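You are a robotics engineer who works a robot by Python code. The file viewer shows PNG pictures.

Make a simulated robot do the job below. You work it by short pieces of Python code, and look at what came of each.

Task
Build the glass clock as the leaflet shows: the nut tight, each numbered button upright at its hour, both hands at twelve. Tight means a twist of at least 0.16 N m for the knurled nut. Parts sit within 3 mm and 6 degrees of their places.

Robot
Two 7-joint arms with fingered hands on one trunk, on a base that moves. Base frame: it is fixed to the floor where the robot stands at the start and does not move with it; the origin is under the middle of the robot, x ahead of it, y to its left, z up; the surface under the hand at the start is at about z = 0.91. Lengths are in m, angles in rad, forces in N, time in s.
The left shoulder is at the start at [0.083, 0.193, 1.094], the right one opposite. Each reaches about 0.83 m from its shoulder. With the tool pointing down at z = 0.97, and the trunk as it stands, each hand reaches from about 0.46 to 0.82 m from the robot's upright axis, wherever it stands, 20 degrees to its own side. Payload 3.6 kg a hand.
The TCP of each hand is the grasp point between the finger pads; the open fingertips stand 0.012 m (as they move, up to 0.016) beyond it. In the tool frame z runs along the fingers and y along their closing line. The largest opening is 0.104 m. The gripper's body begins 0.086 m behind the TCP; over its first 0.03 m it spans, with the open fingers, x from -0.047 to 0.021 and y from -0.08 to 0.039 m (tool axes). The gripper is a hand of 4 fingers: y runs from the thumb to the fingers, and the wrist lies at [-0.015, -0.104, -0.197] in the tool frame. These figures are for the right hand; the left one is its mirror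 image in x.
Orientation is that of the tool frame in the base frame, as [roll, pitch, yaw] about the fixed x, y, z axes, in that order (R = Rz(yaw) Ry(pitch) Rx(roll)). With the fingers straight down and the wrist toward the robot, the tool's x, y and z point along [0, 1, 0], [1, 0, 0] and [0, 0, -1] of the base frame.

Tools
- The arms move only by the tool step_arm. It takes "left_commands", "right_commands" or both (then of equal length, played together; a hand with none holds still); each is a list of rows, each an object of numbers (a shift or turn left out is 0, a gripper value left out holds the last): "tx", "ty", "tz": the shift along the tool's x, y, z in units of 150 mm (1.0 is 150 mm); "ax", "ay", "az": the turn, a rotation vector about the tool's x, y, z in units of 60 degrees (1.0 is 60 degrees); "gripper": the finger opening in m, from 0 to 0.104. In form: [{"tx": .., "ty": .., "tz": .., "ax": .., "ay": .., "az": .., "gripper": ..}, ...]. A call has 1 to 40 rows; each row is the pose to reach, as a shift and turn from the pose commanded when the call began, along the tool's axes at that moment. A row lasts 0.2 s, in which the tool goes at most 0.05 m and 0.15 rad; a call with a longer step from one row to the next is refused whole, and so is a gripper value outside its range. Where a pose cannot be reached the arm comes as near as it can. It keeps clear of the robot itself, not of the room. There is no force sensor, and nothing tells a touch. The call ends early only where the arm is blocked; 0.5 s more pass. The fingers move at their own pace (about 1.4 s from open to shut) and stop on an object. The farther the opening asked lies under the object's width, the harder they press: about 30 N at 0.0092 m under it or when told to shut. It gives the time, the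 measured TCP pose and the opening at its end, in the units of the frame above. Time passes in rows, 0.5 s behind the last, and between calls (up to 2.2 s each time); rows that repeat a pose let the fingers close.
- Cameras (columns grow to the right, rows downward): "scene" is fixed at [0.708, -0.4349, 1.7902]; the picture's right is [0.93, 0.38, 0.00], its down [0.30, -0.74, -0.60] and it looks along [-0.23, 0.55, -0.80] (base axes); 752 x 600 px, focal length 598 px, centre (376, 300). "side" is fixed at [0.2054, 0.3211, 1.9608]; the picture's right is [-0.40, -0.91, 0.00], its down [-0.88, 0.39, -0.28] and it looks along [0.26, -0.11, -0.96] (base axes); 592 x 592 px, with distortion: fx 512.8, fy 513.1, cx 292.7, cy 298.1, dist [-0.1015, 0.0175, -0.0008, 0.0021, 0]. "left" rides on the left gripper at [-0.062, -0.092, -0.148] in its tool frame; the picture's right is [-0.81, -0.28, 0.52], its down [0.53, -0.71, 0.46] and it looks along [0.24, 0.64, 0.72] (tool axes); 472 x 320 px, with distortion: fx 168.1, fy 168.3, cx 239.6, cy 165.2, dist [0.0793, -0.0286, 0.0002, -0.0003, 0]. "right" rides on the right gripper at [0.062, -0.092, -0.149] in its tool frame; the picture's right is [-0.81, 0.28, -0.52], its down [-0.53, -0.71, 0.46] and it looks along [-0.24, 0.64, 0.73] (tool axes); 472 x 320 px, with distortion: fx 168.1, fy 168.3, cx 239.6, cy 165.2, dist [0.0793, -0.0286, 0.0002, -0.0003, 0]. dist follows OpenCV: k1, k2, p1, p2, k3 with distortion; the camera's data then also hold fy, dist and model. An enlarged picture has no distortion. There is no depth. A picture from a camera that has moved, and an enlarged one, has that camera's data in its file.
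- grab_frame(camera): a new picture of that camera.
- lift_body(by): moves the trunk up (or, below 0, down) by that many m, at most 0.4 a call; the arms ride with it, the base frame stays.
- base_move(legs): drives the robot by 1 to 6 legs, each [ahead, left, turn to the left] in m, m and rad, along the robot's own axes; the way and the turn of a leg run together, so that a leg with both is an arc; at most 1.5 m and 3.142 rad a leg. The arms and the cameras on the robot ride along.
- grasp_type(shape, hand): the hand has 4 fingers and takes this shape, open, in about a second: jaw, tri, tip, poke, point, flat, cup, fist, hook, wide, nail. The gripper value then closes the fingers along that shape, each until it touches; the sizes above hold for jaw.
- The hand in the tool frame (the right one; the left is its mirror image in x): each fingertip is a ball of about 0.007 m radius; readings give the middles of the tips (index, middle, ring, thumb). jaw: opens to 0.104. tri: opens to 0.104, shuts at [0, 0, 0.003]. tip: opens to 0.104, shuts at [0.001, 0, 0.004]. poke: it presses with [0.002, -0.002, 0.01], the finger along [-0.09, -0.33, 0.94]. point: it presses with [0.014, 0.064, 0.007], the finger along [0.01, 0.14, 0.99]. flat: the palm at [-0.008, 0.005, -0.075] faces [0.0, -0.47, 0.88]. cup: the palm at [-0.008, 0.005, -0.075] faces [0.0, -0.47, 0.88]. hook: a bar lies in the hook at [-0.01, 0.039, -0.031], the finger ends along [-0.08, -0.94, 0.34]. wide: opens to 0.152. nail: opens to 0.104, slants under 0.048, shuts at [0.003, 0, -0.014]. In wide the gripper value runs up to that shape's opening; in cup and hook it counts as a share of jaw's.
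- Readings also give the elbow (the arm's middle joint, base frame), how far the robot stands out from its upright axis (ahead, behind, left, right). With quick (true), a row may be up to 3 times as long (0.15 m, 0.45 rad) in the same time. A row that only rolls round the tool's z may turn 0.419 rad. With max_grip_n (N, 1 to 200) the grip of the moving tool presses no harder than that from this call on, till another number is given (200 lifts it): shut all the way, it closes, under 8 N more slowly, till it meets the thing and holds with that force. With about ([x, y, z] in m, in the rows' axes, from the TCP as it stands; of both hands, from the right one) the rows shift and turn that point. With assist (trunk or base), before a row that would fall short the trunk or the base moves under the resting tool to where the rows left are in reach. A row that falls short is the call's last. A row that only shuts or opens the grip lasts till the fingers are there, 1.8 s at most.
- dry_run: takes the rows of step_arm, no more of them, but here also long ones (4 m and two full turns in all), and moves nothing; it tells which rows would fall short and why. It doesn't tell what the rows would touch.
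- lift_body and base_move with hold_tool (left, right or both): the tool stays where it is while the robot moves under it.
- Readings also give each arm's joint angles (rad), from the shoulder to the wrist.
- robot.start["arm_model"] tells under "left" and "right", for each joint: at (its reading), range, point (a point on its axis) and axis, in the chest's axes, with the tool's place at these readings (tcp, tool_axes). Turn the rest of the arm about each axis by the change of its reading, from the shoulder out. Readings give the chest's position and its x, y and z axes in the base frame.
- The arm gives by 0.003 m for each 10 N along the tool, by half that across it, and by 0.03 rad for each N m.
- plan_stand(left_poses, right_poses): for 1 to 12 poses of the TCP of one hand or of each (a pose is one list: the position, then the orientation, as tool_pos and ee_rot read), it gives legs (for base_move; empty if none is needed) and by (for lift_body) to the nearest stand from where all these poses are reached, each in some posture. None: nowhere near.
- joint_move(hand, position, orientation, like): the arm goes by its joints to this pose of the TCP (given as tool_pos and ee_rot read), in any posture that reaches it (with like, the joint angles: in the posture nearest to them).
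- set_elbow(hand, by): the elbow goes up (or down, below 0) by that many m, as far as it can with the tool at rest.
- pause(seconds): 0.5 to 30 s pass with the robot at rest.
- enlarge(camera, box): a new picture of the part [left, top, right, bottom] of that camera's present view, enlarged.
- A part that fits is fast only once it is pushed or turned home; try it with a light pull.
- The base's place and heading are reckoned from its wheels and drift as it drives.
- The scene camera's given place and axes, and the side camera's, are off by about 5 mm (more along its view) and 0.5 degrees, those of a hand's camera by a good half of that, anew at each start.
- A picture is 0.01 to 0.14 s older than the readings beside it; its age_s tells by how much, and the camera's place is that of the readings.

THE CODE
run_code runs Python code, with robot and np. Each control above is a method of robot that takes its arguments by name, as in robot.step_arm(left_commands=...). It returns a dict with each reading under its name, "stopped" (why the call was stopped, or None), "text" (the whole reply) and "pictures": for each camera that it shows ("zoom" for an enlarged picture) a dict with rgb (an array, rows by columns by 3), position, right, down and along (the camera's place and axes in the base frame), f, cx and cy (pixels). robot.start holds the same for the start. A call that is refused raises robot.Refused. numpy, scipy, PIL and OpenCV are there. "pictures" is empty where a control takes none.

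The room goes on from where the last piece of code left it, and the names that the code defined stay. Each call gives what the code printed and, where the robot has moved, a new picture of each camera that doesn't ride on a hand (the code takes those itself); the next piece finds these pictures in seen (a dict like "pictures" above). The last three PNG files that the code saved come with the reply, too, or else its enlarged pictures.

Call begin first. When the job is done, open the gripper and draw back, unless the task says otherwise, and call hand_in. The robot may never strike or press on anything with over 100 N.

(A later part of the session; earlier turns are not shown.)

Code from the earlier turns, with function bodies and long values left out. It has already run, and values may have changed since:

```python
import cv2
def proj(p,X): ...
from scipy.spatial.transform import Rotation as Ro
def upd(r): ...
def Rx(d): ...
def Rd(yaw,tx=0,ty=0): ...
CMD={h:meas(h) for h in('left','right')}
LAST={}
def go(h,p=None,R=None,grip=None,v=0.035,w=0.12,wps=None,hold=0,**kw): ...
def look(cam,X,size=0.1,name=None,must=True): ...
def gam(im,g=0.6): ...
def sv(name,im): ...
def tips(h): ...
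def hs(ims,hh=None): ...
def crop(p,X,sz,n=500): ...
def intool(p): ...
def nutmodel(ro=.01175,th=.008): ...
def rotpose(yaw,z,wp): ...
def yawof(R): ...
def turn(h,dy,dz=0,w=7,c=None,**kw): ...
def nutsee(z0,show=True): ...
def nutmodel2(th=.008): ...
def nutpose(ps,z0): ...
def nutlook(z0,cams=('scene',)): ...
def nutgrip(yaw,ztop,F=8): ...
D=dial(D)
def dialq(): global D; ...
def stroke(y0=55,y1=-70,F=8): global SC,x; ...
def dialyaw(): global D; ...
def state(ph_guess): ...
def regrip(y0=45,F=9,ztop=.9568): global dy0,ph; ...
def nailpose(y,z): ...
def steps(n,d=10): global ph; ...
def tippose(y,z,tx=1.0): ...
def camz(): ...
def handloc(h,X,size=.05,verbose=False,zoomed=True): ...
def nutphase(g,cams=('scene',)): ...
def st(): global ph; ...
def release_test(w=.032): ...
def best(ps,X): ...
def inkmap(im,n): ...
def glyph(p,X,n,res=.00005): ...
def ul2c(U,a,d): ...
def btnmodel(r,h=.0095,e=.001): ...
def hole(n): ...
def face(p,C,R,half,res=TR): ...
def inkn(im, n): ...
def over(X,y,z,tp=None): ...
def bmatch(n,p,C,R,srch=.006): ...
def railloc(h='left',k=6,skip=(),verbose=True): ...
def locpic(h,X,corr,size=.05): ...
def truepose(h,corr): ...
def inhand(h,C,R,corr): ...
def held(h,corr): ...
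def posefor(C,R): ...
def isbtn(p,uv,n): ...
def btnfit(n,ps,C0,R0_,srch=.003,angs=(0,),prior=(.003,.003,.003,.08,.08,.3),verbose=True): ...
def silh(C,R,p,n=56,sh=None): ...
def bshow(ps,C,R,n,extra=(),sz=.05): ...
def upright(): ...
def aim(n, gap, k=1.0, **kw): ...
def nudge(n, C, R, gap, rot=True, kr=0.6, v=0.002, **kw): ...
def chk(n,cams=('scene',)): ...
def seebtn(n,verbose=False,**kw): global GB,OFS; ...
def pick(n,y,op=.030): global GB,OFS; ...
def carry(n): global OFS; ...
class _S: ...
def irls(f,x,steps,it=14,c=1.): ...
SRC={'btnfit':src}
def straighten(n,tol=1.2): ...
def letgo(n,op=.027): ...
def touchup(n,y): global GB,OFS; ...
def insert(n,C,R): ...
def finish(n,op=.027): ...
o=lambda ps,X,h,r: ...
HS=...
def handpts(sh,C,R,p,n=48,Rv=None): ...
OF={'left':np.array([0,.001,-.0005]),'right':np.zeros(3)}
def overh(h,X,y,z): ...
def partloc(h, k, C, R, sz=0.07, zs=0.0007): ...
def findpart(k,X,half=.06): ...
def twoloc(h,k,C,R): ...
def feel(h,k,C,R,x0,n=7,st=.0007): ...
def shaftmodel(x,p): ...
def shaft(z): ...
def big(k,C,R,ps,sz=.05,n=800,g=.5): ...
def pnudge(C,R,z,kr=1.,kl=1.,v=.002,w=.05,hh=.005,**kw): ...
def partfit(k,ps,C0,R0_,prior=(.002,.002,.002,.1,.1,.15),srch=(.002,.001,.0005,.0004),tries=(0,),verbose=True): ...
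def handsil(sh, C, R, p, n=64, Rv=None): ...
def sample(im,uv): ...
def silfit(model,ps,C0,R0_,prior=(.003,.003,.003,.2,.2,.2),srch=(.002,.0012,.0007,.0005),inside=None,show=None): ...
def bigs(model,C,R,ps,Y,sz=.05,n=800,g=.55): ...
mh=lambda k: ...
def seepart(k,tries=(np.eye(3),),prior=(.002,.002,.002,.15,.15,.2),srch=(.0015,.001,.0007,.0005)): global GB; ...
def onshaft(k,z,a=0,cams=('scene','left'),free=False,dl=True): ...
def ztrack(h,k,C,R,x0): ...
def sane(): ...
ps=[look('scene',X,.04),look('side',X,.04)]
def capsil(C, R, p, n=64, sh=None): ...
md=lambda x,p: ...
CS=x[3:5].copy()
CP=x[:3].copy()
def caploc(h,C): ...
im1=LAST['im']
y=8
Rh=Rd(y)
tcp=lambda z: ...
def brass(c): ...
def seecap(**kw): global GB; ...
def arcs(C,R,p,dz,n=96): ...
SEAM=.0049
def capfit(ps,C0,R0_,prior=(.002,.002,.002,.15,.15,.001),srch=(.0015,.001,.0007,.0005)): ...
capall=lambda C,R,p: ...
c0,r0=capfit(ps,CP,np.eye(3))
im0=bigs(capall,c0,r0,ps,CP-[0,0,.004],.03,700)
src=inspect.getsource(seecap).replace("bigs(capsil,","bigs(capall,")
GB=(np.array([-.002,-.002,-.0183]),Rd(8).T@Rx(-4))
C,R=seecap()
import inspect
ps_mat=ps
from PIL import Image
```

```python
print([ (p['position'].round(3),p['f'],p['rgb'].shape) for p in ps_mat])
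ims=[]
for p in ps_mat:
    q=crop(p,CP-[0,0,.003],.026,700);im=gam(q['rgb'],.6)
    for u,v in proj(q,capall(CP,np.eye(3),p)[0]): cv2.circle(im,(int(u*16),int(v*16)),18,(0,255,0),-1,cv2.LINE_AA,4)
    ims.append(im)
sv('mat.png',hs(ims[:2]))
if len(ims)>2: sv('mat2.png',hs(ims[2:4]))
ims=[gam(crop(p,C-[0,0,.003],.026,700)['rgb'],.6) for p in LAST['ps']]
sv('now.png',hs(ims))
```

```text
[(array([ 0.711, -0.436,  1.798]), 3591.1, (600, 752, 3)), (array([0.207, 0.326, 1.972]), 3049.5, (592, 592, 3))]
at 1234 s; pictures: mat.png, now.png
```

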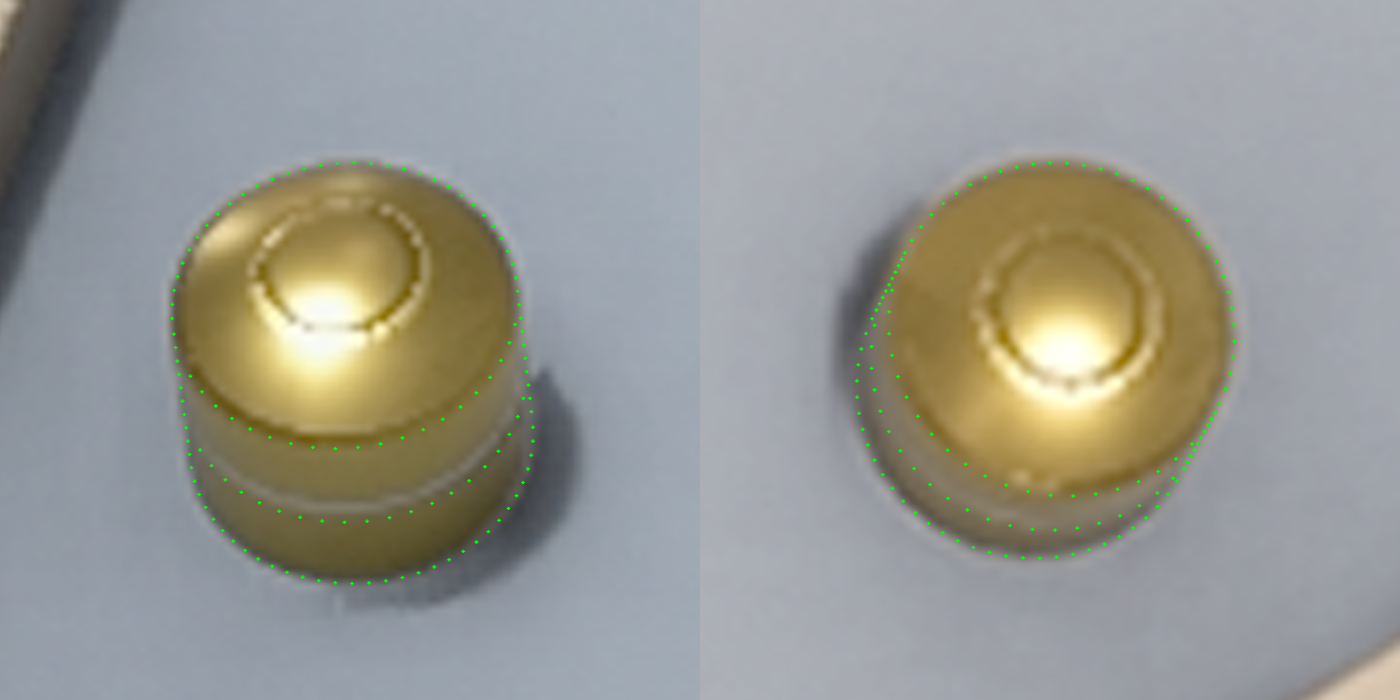

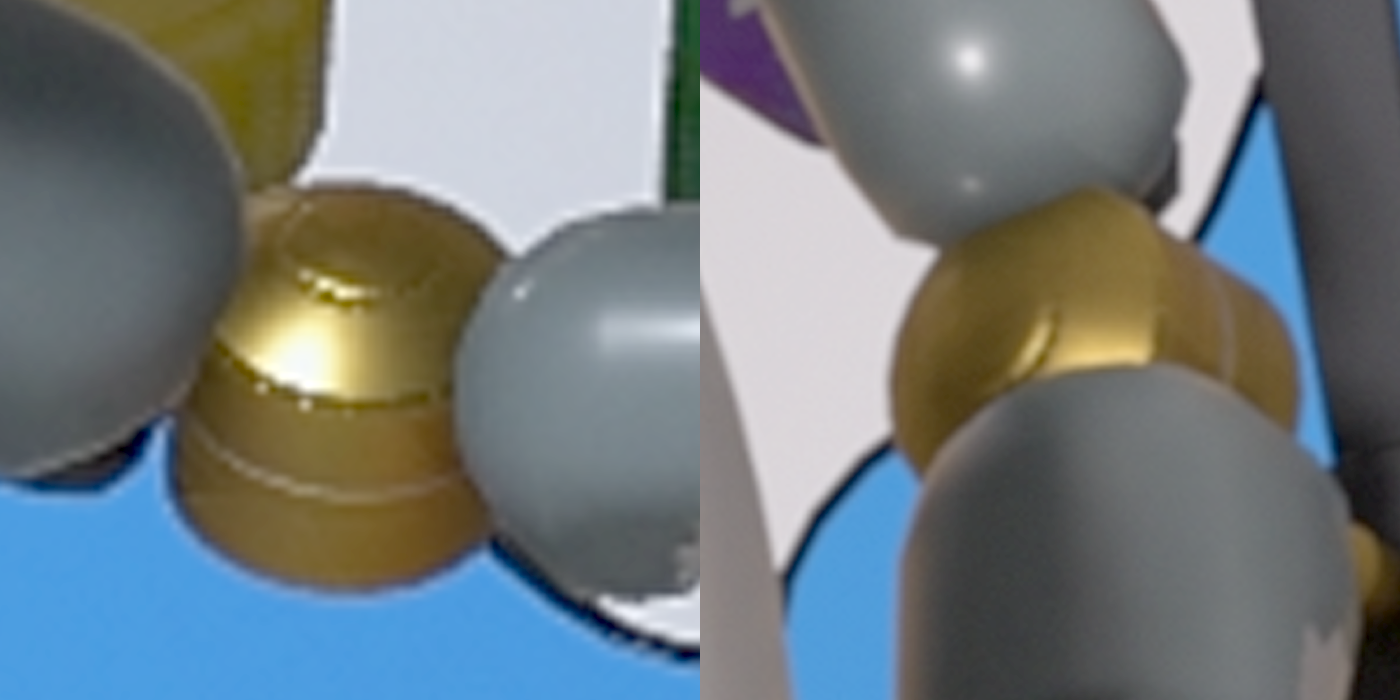

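```python
from scipy.optimize import least_squares
# cap model about its FOOT centre; PAR = r, h(sil top), h_rim, h_seam
def capm(F,R,p,par,n=72):
    r,h,hr,hsm=par;t=np.linspace(0,2*np.pi,n,endpoint=False);e=np.stack([np.cos(t),np.sin(t),0*t],1);T=np.stack([-np.sin(t),np.cos(t),0*t],1)
    v=R.T@(p['position']-F);v[2]=0;v/=np.linalg.norm(v);c=e@v;s=np.cross([0,0,1.],v)
    out={}
    m=c>0;out['foot']=(e[m],T[m],np.zeros(m.sum()))
    m=c<0;out['far']=(e[m],T[m],np.ones(m.sum()))
    m=c>.25;out['rim']=(e[m],T[m],np.ones(m.sum()));out['seam']=(e[m],T[m],np.ones(m.sum()))
    q=np.linspace(.06,.94,10);out['side']=(np.vstack([np.tile(s,(10,1)),np.tile(-s,(10,1))]),np.tile([0,0,1.],(20,1)),np.r_[q,q])
    return out
def cpts(kind,e,q,par):
    r,h,hr,hsm=par;H={'foot':0,'far':h,'side':h,'rim':hr,'seam':hsm}[kind]
    return e*r+np.outer(q*H,[0,0,1.])
def capobs(p,F,R,par,sr):
    if 'g' not in p: p['g']=cv2.GaussianBlur(p['rgb'].astype(float),(0,0),.8)
    g=p['g'];k=p['f']/((F-p['position'])@p['along']);s=np.arange(-sr*k-1,sr*k+1.01,.25);O=[]
    for kind,(e,T,q) in capm(F,R,p,par).items():
        X=F+cpts(kind,e,q,par)@R.T;uv=proj(p,X);t=proj(p,X+T@R.T*1e-4)-uv;t/=np.linalg.norm(t,axis=1)[:,None]+1e-12;nn=np.stack([-t[:,1],t[:,0]],1)
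        sil=kind in('foot','far','side');cen=proj(p,F+R[:,2]*(.0045 if sil else .014))[0];nn*=np.sign(((uv-cen)*nn).sum(1))[:,None]
        P=lambda o:sum(sample(g,uv[:,None]+dt*t[:,None]+(s+o)[None,:,None]*nn[:,None]) for dt in(-1.5,0,1.5))/3
        if sil: d=(P(.5)-P(-.5))[...,2]
        elif kind=='rim': d=np.linalg.norm(np.log(P(.7)+10)-np.log(P(-.7)+10),axis=2)
        else: w=.0003*k;d=np.minimum(P(0)-P(w),P(0)-P(-w))[...,2]
        j=d.argmax(1);E=uv+s[j][:,None]*nn;ci,ci2,co=sample(g,E-nn*.0006*k),sample(g,E-nn*.0012*k),sample(g,E+nn*.0006*k);ok=(j>0)&(j<d.shape[1]-1)
        if sil: ok&=brass(ci)&brass(ci2)&~brass(co)&(co[:,2]>p.get('bmin',130))
        elif kind=='rim': ok&=(brass(ci)|(ci.min(1)>170))&brass(co)&(d.max(1)>.08)
        else: ok&=brass(ci)&brass(co)&(d.max(1)>3)
        if ok.any(): O.append((kind,e[ok],q[ok],E[ok],nn[ok],k))
    return O
def capres(p,O,F,R,par):
    return [((proj(p,F+cpts(o[0],o[1],o[2],par)@R.T)-o[3])*o[4]).sum(1)/o[5]/.0001 for o in O]
def capdraw(p,O,F,R,par,sz=.026,n=600):
    q=crop(p,F+R[:,2]*.005,sz,n);im=gam(q['rgb'],.6);k=q['f']/p['f']
    for o in O:
        for u,v in (o[3]-[p['cx'],p['cy']])*k+[q['cx'],q['cy']]: cv2.circle(im,(int(u*16),int(v*16)),34,(255,0,0),-1,cv2.LINE_AA,4)
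    for kind,(e,T,qq) in capm(F,R,p,par).items():
        for u,v in proj(q,F+cpts(kind,e,qq,par)@R.T): cv2.circle(im,(int(u*16),int(v*16)),20,(0,255,0),-1,cv2.LINE_AA,4)
    return im
for p in ps_mat: p['bmin']=70
x=np.r_[0,0,0,.0064,.009,.0093,.0046];F0=CP-[0,0,.009]
for sr in(.001,.0006,.0005):
    Os=[capobs(p,F0+x[:3],np.eye(3),x[3:],sr) for p in ps_mat]
    f=lambda x:np.concatenate(sum([capres(p,O,F0+x[:3],np.eye(3),x[3:]) for p,O in zip(ps_mat,Os)],[]))
    s=least_squares(f,x,loss='soft_l1',f_scale=.7,x_scale=.0001,diff_step=None);x=s.x;print((x*1000).round(2),np.abs(s.fun).mean(),[[(o[0],len(o[1])) for o in O] for O in Os])
PAR=x[3:].copy()
sv('mat.png',hs([capdraw(p,O,F0+x[:3],np.eye(3),PAR) for p,O in zip(ps_mat,Os)]))
def capfit2(ps,F0,R0_,prior=(.002,.002,.002,.2,.2),srch=(.001,.0007,.0005),par=None):
    par=PAR if par is None else par
    x=np.zeros(5);pose=lambda x:(F0+x[:3],Ro.from_rotvec(np.r_[x[3:5],0]).as_matrix()@R0_)
    for sr in srch:
        Os=[capobs(p,*pose(x),par,sr) for p in ps]
        f=lambda x:np.concatenate(sum([capres(p,O,*pose(x),par) for p,O in zip(ps,Os)],[])+[x/np.array(prior)])
        s=least_squares(f,x,loss='soft_l1',f_scale=.7,x_scale=[.0001]*3+[.01]*2);x=s.x
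    LAST['inl']=(np.abs(s.fun[:-5])<1.5).mean();LAST['Os']=Os;F,R=pose(x);LAST['im']=hs([capdraw(p,O,F,R,par) for p,O in zip(ps,Os)]);return F,R
def cprint(F,R,t=''): print(t,'foot',((F-shaft(0))*1000).round(2),'lean',np.degrees(R[:2,2]).round(1),'inl %.2f'%LAST['inl'],[sum(len(o[1]) for o in O) for O in LAST['Os']])
F=C-R[:,2]*.009
for i in(0,1):
    F1,R1=capfit2([LAST['ps'][i]],F,R,prior=(.001,.001,.001,.5,.5));cprint(F1,R1,'single %d'%i);im1=LAST['im'] if i==0 else hs([im1,LAST['im']])
sv('single.png',im1)
F1,R1=capfit2(LAST['ps'],F,R);cprint(F1,R1,'both');sv('both.png',LAST['im'])
```

```text
[ 0.02  0.01 -0.04  6.4   9.07 10.02  5.22] 0.9549785602831605 [[('foot', 19), ('far', 36), ('rim', 22), ('seam', 21), ('side', 13)], [('foot', 26), ('far', 34), ('rim', 19), ('seam', 1), ('side', 10)]]
[ 0.01  0.02 -0.02  6.41  9.03  9.98  5.16] 0.9711864532424412 [[('foot', 19), ('far', 36), ('rim', 22), ('seam', 20), ('side', 13)], [('foot', 27), ('far', 34), ('rim', 22), ('seam', 2), ('side', 10)]]
[ 0.02  0.02 -0.01  6.41  9.02  9.96  5.15] 1.0284969443531062 [[('foot', 19), ('far', 36), ('rim', 21), ('seam', 20), ('side', 15)], [('foot', 26), ('far', 34), ('rim', 22), ('seam', 1), ('side', 10)]]
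single 0 foot [ -0.48   2.31 987.73] lean [1.2 0.8] inl 0.87 [70]
single 1 foot [  1.    -0.74 989.05] lean [0.1 2.5] inl 1.00 [41]
both foot [  0.44  -1.32 991.23] lean [2.1 1.2] inl 0.55 [72, 37]
at 1234 s; pictures: mat.png, single.png, both.png
```

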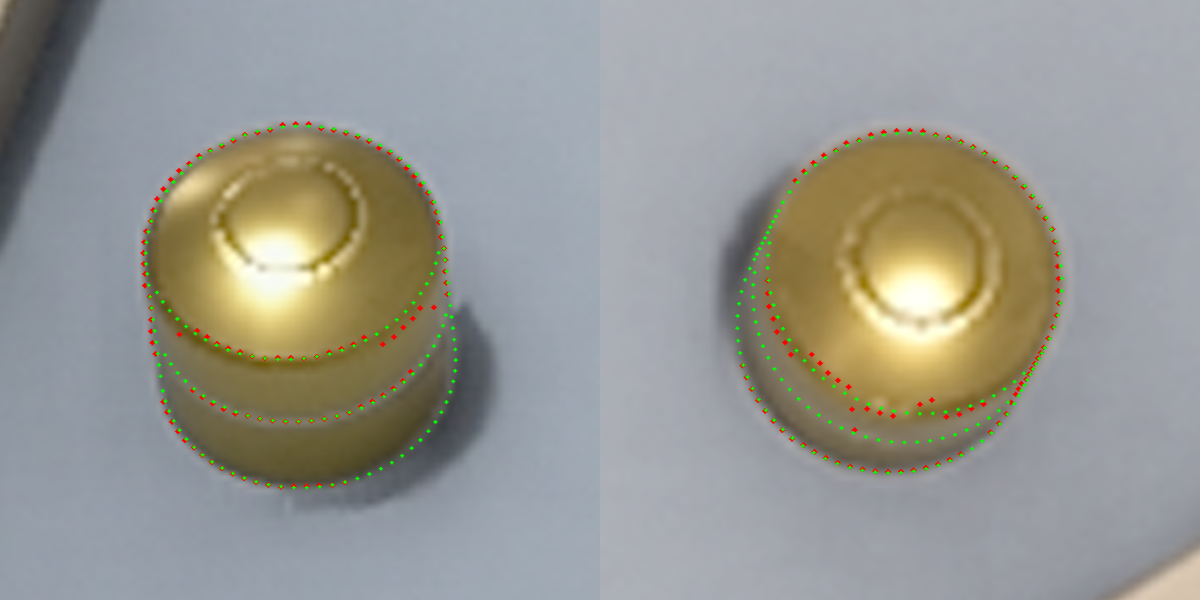

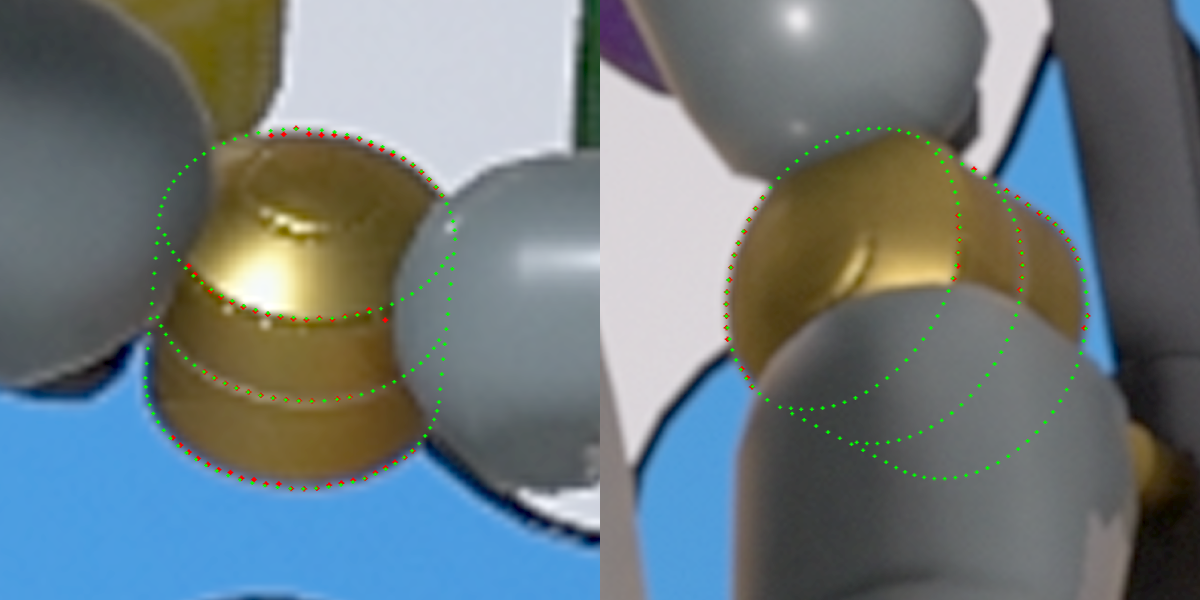

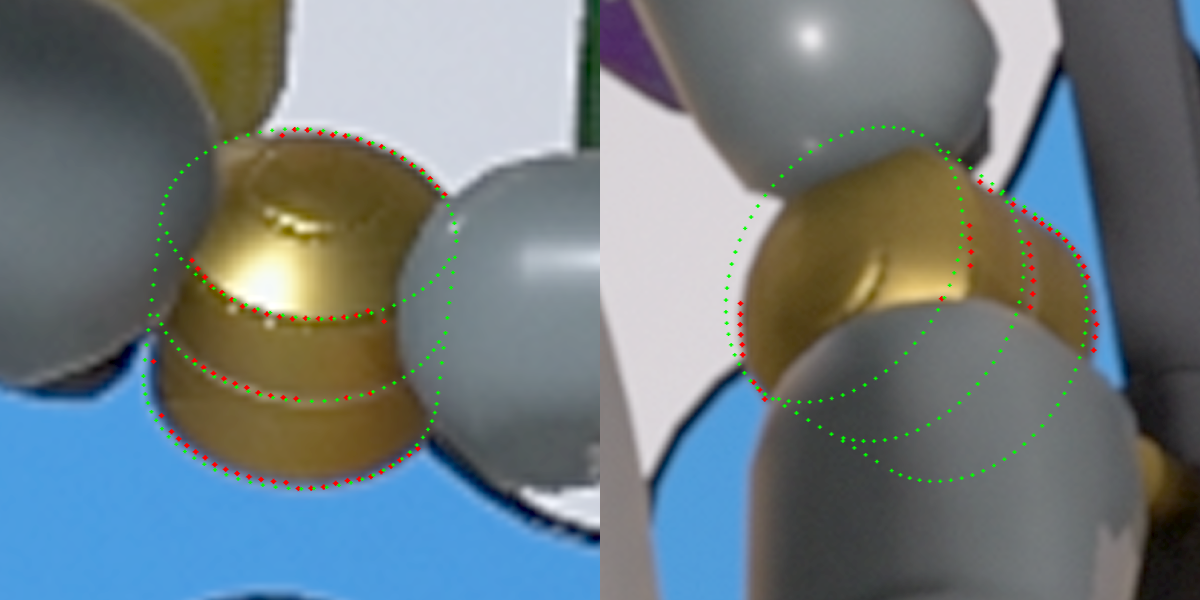

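```python
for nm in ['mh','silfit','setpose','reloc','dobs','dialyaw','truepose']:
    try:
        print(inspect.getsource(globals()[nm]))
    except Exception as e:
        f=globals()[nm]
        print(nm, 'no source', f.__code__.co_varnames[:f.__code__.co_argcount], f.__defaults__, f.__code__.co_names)
print(HS)
def circ(im,q,c,r,col=(0,255,0),n=48):
    t=np.linspace(0,2*np.pi,n,endpoint=False)
    for u,v in proj(q,c+r*np.stack([np.cos(t),np.sin(t),0*t],1)): cv2.circle(im,(int(u*16),int(v*16)),20,col,-1,cv2.LINE_AA,4)
ims=[]
for p in LAST['ps']:
    q=crop(p,shaft(.972),.03,800);im=gam(q['rgb'],.55)
    circ(im,q,shaft(.975),.00185,n=16);circ(im,q,shaft(.9707),.00185,(255,0,0),n=16)
    for u,v in proj(q,mh('m')(shaft(.9707),D[1],p)[0]): cv2.circle(im,(int(u*16),int(v*16)),20,(0,255,0),-1,cv2.LINE_AA,4)
    ims.append(im)
sv('hub.png',hs(ims))
```

```text
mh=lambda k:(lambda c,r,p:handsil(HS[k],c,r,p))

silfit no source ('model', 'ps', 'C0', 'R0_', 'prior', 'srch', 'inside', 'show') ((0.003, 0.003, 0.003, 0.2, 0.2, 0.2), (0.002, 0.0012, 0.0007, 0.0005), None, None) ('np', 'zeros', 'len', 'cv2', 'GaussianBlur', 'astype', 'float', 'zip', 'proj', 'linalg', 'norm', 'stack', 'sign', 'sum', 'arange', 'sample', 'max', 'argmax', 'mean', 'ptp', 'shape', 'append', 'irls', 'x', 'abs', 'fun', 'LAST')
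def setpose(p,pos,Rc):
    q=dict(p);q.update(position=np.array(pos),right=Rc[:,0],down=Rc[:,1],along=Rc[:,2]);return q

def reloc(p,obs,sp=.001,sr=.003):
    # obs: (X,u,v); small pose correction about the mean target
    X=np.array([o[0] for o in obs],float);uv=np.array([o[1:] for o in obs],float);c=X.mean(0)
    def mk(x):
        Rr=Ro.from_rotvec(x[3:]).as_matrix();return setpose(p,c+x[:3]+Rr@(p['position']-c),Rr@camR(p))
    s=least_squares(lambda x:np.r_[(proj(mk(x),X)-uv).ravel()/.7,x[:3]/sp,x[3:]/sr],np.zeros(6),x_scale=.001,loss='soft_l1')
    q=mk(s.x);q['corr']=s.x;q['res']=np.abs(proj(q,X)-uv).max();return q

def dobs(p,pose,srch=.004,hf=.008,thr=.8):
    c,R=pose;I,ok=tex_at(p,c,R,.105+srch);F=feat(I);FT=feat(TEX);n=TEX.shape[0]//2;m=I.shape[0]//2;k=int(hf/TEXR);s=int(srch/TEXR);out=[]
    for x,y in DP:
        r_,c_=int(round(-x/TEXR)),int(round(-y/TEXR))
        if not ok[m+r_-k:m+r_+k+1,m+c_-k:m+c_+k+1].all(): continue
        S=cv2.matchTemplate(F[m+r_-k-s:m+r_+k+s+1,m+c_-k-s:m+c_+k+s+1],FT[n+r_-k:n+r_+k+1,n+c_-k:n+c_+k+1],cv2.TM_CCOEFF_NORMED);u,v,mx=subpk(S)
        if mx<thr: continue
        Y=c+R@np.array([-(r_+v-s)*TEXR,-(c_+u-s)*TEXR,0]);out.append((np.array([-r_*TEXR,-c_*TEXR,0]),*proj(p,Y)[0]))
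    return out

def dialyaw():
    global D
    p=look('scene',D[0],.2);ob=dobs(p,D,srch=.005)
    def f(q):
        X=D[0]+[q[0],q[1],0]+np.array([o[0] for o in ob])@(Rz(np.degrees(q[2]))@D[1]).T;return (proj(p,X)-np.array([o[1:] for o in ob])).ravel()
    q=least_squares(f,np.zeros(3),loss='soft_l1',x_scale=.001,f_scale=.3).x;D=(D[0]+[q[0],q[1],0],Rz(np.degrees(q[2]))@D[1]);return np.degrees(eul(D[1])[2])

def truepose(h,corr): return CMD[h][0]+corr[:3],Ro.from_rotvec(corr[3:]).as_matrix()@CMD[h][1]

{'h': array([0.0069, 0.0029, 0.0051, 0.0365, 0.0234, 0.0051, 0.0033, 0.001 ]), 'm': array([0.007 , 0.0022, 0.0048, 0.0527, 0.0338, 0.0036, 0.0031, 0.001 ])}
at 1234 s; pictures: hub.png
```

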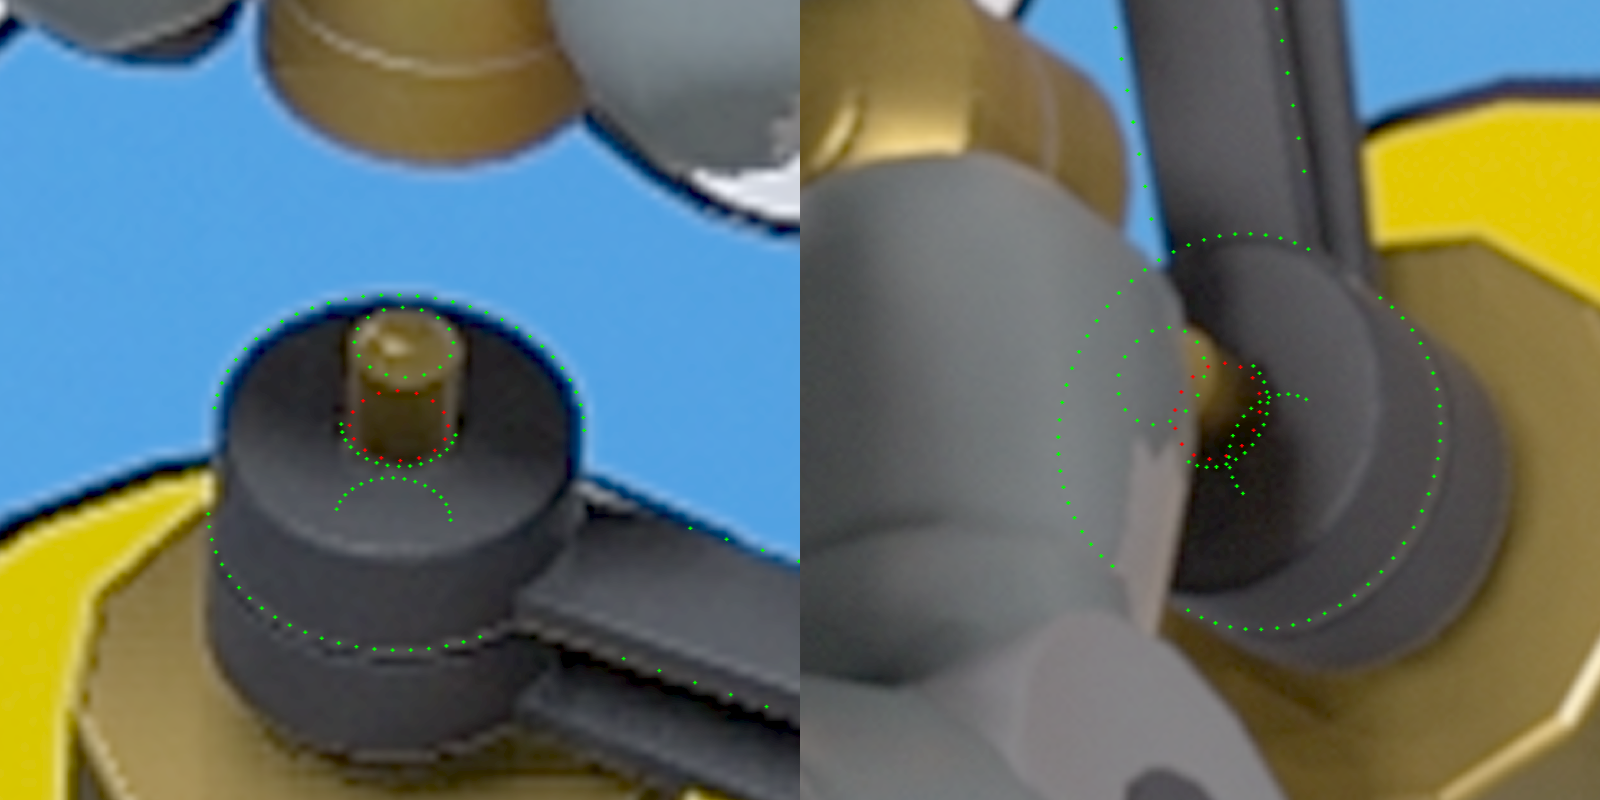

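```python
def seecap2(F0=None,R0_=None,verbose=True):
    global FH,F,R
    p,Rh=CMD['left'];Fg=p+Rh@FH[0]+LAST.get('c2',np.zeros(3));Y=Fg
    ph=handloc('left',Y,.05);psn=look('scene',Y,.05);ps=[psn,ph];corr=ph['corr'];pt,Rt=truepose('left',corr)
    F0=pt+Rt@FH[0] if F0 is None else F0;R0_=Rt@FH[1] if R0_ is None else R0_
    S=[]
    for q in ps:
        a,b=capfit2([q],F0,R0_,prior=(.0007,.0007,.0007,.1,.1),srch=(.002,.0012,.0007,.0005));S.append((a,b,LAST['inl'],sum(len(o[1]) for o in LAST['Os'][0])))
    # rays through the foot
    o=[q['position'] for q in ps];d=[(s[0]-oo)/np.linalg.norm(s[0]-oo) for s,oo in zip(S,o)]
    t=np.linalg.lstsq(np.stack([d[0],-d[1]],1),o[1]-o[0],rcond=None)[0];A,B=o[0]+t[0]*d[0],o[1]+t[1]*d[1];miss=np.linalg.norm(A-B)
    F,R=capfit2(ps,(A+B)/2,S[0][1],prior=(.002,.002,.002,.1,.1),srch=(.0008,.0006,.0005))
    ih=Rt.T@(F-pt);LAST['ps']=ps;LAST['corr']=corr;LAST['c2']=corr[:3];LAST['ih']=(ih,Rt.T@R);LAST['miss']=miss
    if verbose:
        print('   singles lean',[np.degrees(s[1][:2,2]).round(1) for s in S],[(round(s[2],2),s[3]) for s in S],'miss %.2f'%(miss*1000),'corr',(corr[:3]*1000).round(1),'inhand',(ih*1000).round(1));cprint(F,R,'  ')
    return F,R
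pt,Rt=truepose('left',LAST['corr']);FH=(Rt.T@(shaft(.9905)+[.0003,-.001,0]-pt),Rt.T@np.eye(3));print(FH[0])
ims=[]
for i in range(4):
    upd(robot.pause(seconds=.5+.13*i));seecap2();ims.append(LAST['im'])
sv('a.png',np.vstack(ims[:2]));sv('b.png',np.vstack(ims[2:]))
```

```text
[-0.0015 -0.0031 -0.0094]
   singles lean [array([1. , 0.8]), array([0.8, 2.3])] [(np.float64(0.87), 77), (np.float64(0.98), 49)] miss 0.40 corr [ 0.8  0.8 -0.6] inhand [-1.7 -3.  -9.1]
   foot [  0.44  -1.02 990.15] lean [1.5 1.5] inl 0.67 [77, 48]
   singles lean [array([1.2, 0.6]), array([0.5, 2.4])] [(np.float64(0.78), 74), (np.float64(0.96), 47)] miss 0.32 corr [ 0.7  0.8 -0.6] inhand [-1.7 -3.  -9. ]
   foot [  0.35  -1.06 990.  ] lean [1.8 1.7] inl 0.72 [71, 49]
   singles lean [array([1.1, 0.6]), array([0.5, 2.4])] [(np.float64(0.82), 73), (np.float64(1.0), 47)] miss 0.33 corr [ 0.8  0.8 -0.6] inhand [-1.7 -3.1 -9. ]
   foot [  0.34  -1.08 990.06] lean [2.2 1.6] inl 0.74 [74, 48]
   singles lean [array([0.9, 0.5]), array([0.3, 2.4])] [(np.float64(0.79), 76), (np.float64(1.0), 46)] miss 0.35 corr [ 0.7  0.8 -0.6] inhand [-1.7 -3.  -9. ]
   foot [  0.37  -1.05 990.01] lean [1.7 1.6] inl 0.77 [71, 47]
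at 1236 s; pictures: scene, side, a.png, b.png
```

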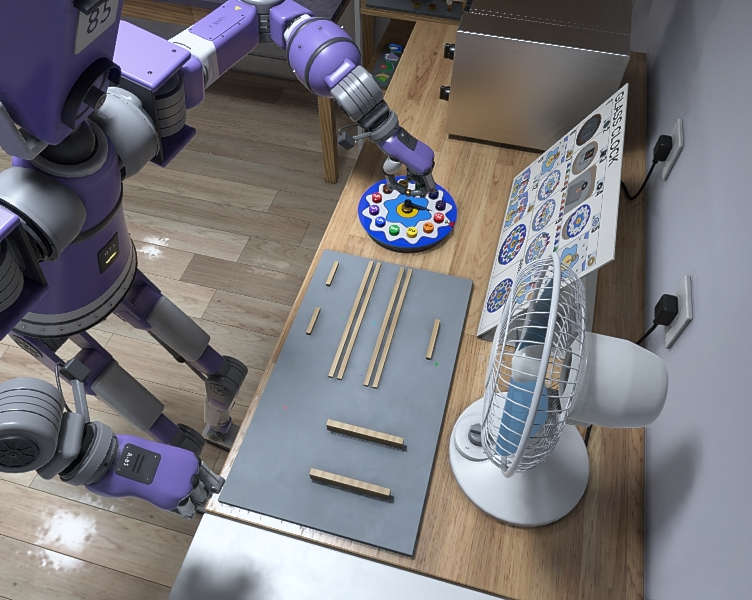

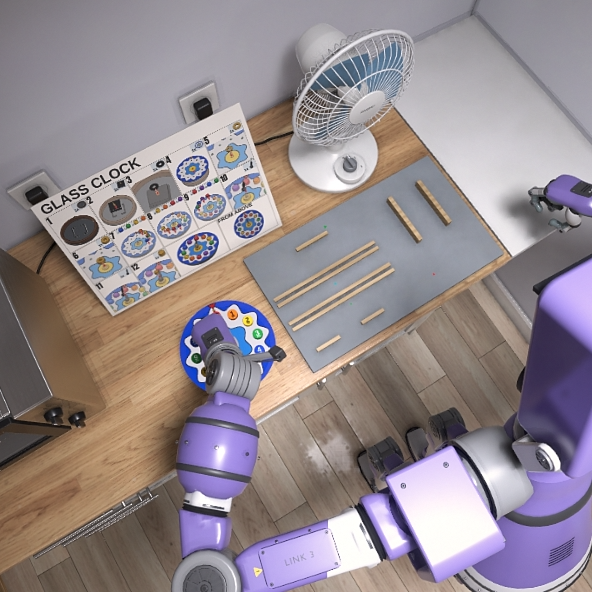

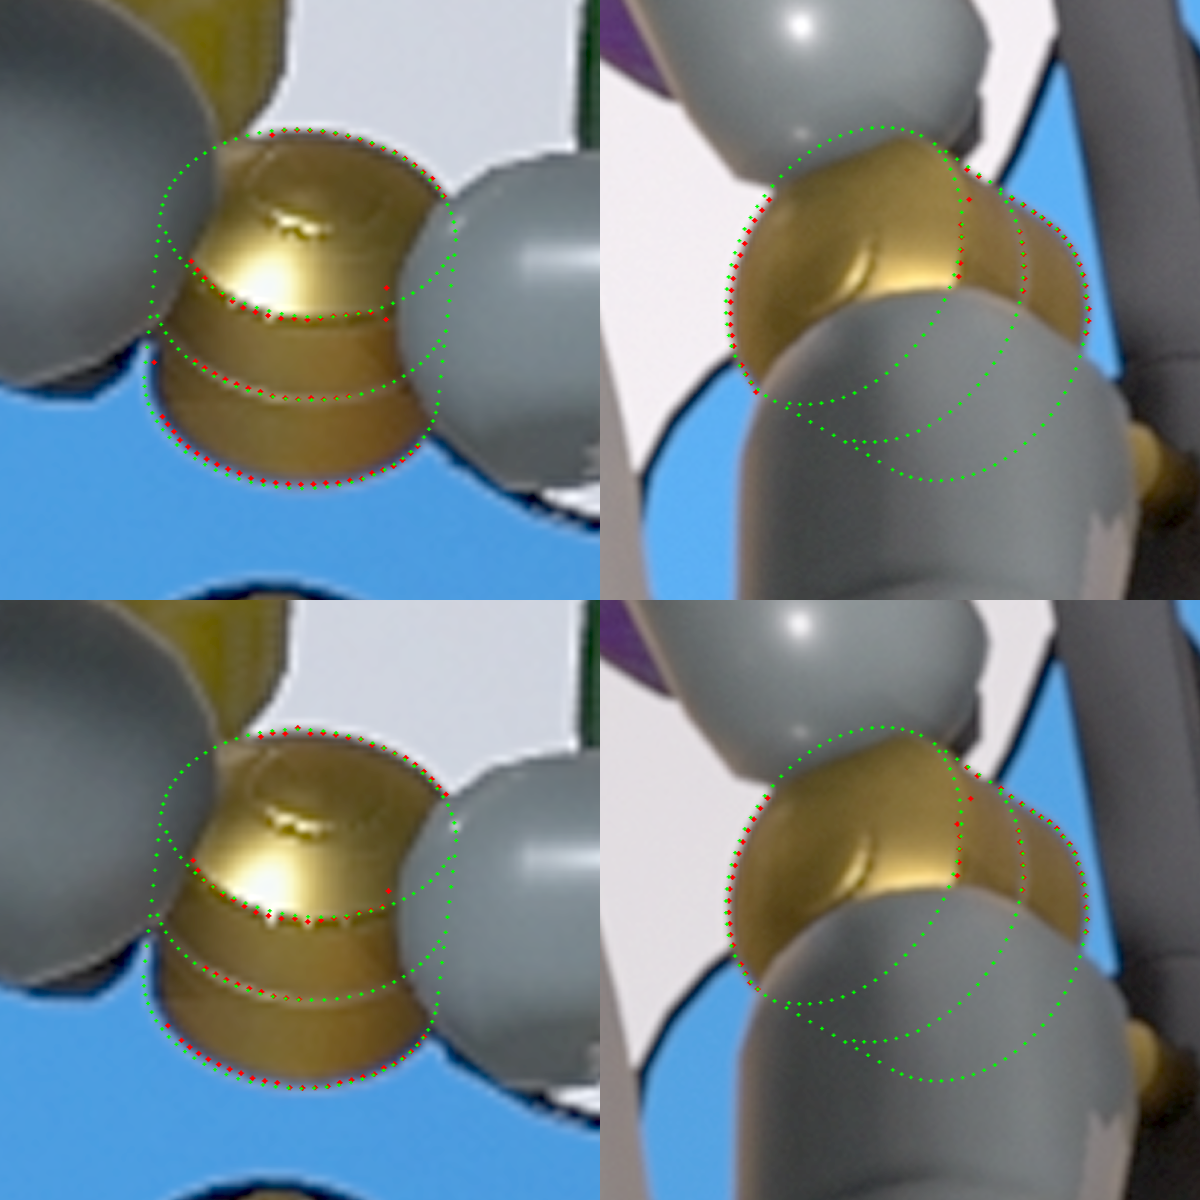

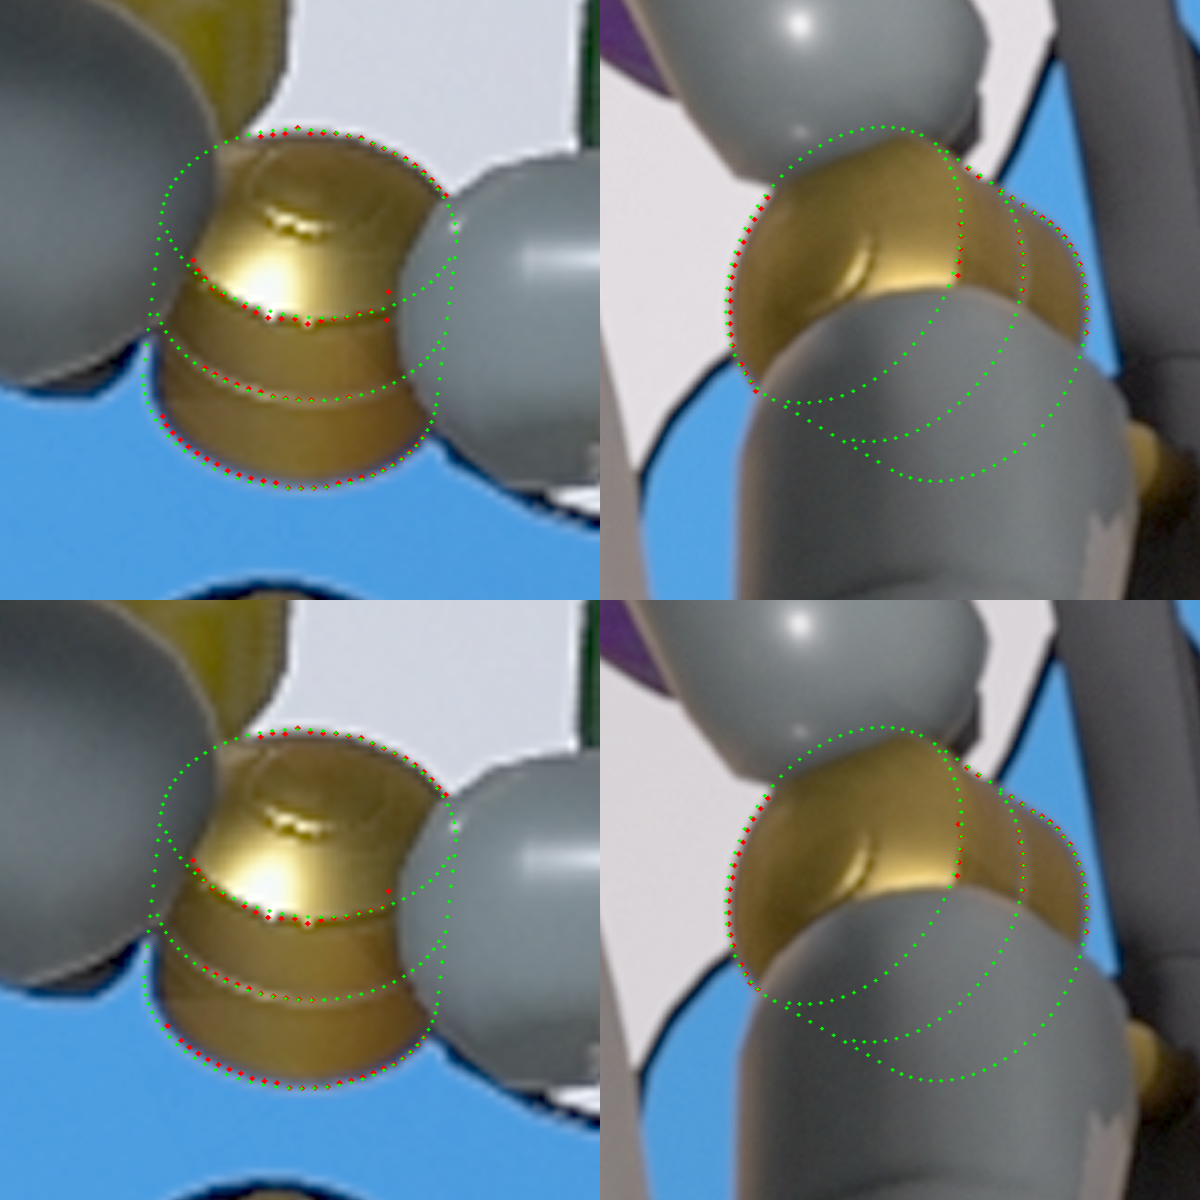

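```python
FH=LAST['ih']
def cnudge(F,R,z,kr=0.,kl=1.,v=.002,w=.05,**kw):
    assert np.linalg.norm(LAST['ih'][0]-FH[0])<.0025 and abs(F[2]-z)<.015 and np.linalg.norm((F-shaft(0))[:2])<.003
    p,Rh=CMD['left'];dR=Ro.from_rotvec(np.cross(R[:,2],[0,0,1.])*kr).as_matrix();T=shaft(z);T[:2]=F[:2]+kl*(T[:2]-F[:2])
    return go('left',T+dR@(p-F),dR@Rh,v=v,w=w,**kw)
cnudge(F,R,.980,kr=.7,v=.004)
upd(robot.pause(seconds=.5));seecap2();a=LAST['im'];print(CMD['left'][0])
cnudge(F,R,.978,kr=0,v=.002)
upd(robot.pause(seconds=.5));seecap2();sv('a.png',np.vstack([a,LAST['im']]));print(CMD['left'][0])
```

```text
singles lean [array([0.6, 0.5]), array([-0.4,  1.4])] [(np.float64(0.85), 53), (np.float64(0.94), 35)] miss 0.20 corr [ 0.7  0.9 -0.3] inhand [-1.7 -3.  -8.8]
   foot [ -0.01   0.07 980.17] lean [0.8 0.9] inl 0.85 [51, 34]
[0.4449 0.3698 0.9717]
   singles lean [array([0.5, 0.3]), array([-1. ,  1.8])] [(np.float64(0.9), 50), (np.float64(0.94), 33)] miss 0.31 corr [ 1.1  0.4 -0.3] inhand [-1.8 -2.9 -9. ]
   foot [  0.41  -0.48 978.21] lean [-0.   0.5] inl 0.69 [50, 35]
[0.445  0.3697 0.9696]
at 1239 s; pictures: scene, side, a.png
```

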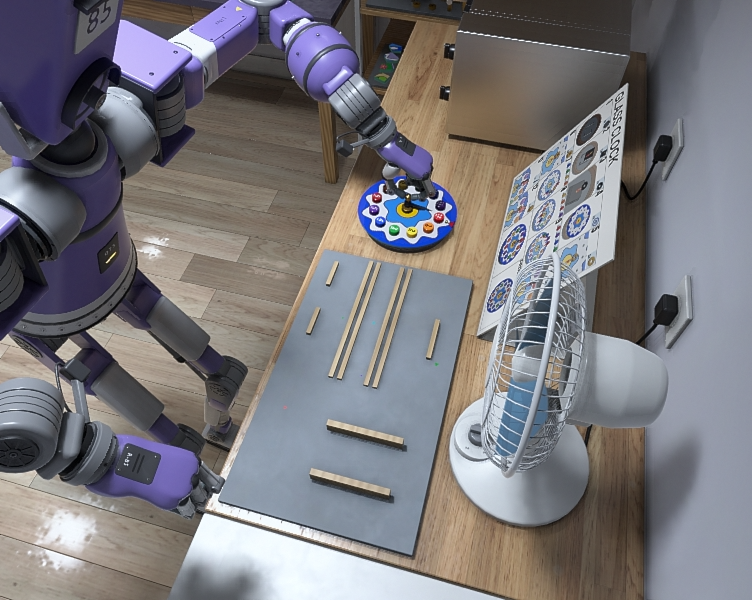

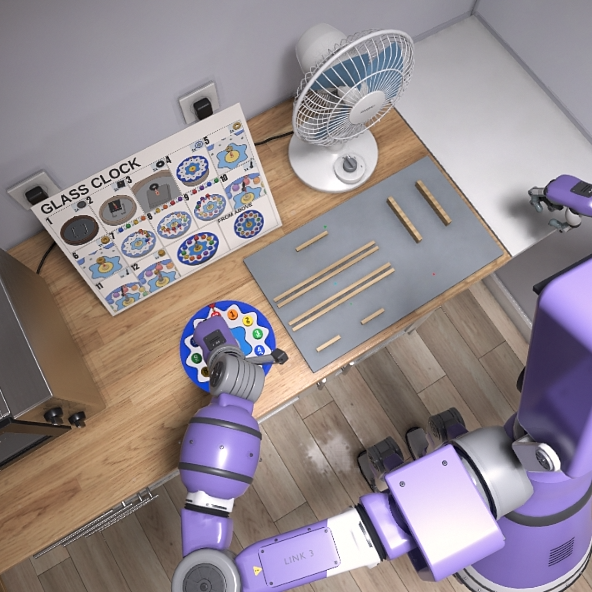

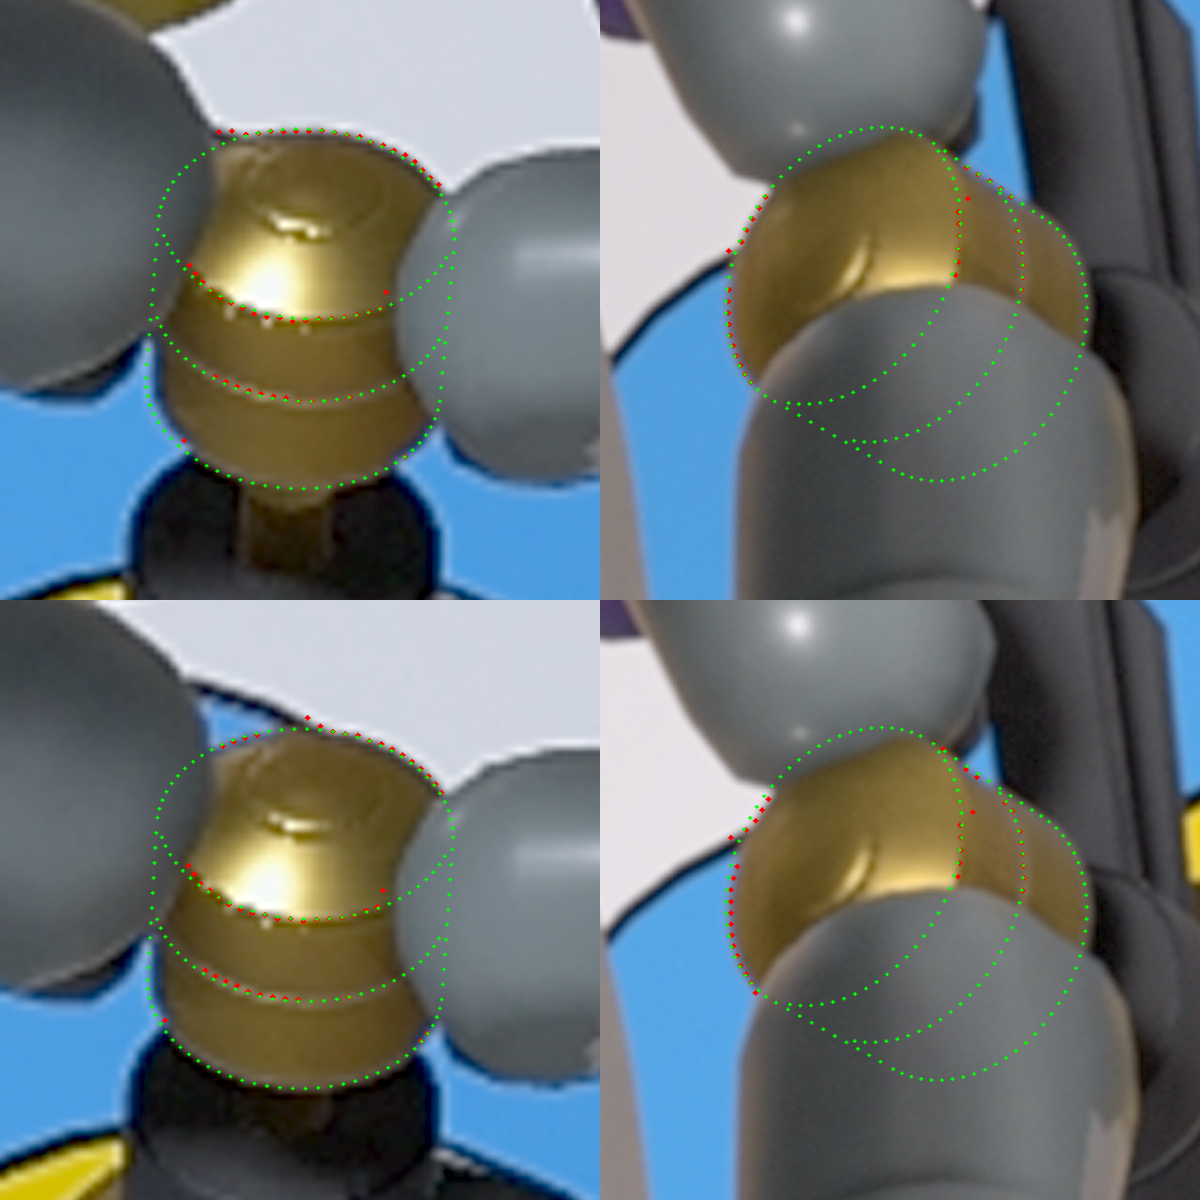

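```python
ims=[]
for z in(.9768,.9758):
    cnudge(F,R,z,kl=.7,v=.0015);upd(robot.pause(seconds=.5));seecap2();ims.append(LAST['im']);print(CMD['left'][0])
sv('a.png',np.vstack(ims[-2:]))
```

```text
singles lean [array([ 0. , -0.2]), array([1., 1.])] [(np.float64(0.74), 46), (np.float64(0.94), 31)] miss 0.41 corr [ 0.4  0.8 -0.7] inhand [-1.7 -2.9 -9. ]
   foot [ -0.49   0.26 976.4 ] lean [0.1 0.6] inl 0.67 [45, 33]
[0.4447 0.37   0.9682]
   singles lean [array([-0. ,  0.5]), array([0.2, 1.4])] [(np.float64(0.86), 36), (np.float64(0.94), 33)] miss 0.41 corr [ 0.5 -0.  -1.1] inhand [-1.9 -3.3 -9. ]
   foot [ -0.5   -0.95 975.29] lean [1.9 1.6] inl 0.75 [37, 35]
[0.445  0.3698 0.9676]
at 1241 s; pictures: scene, side, a.png
```

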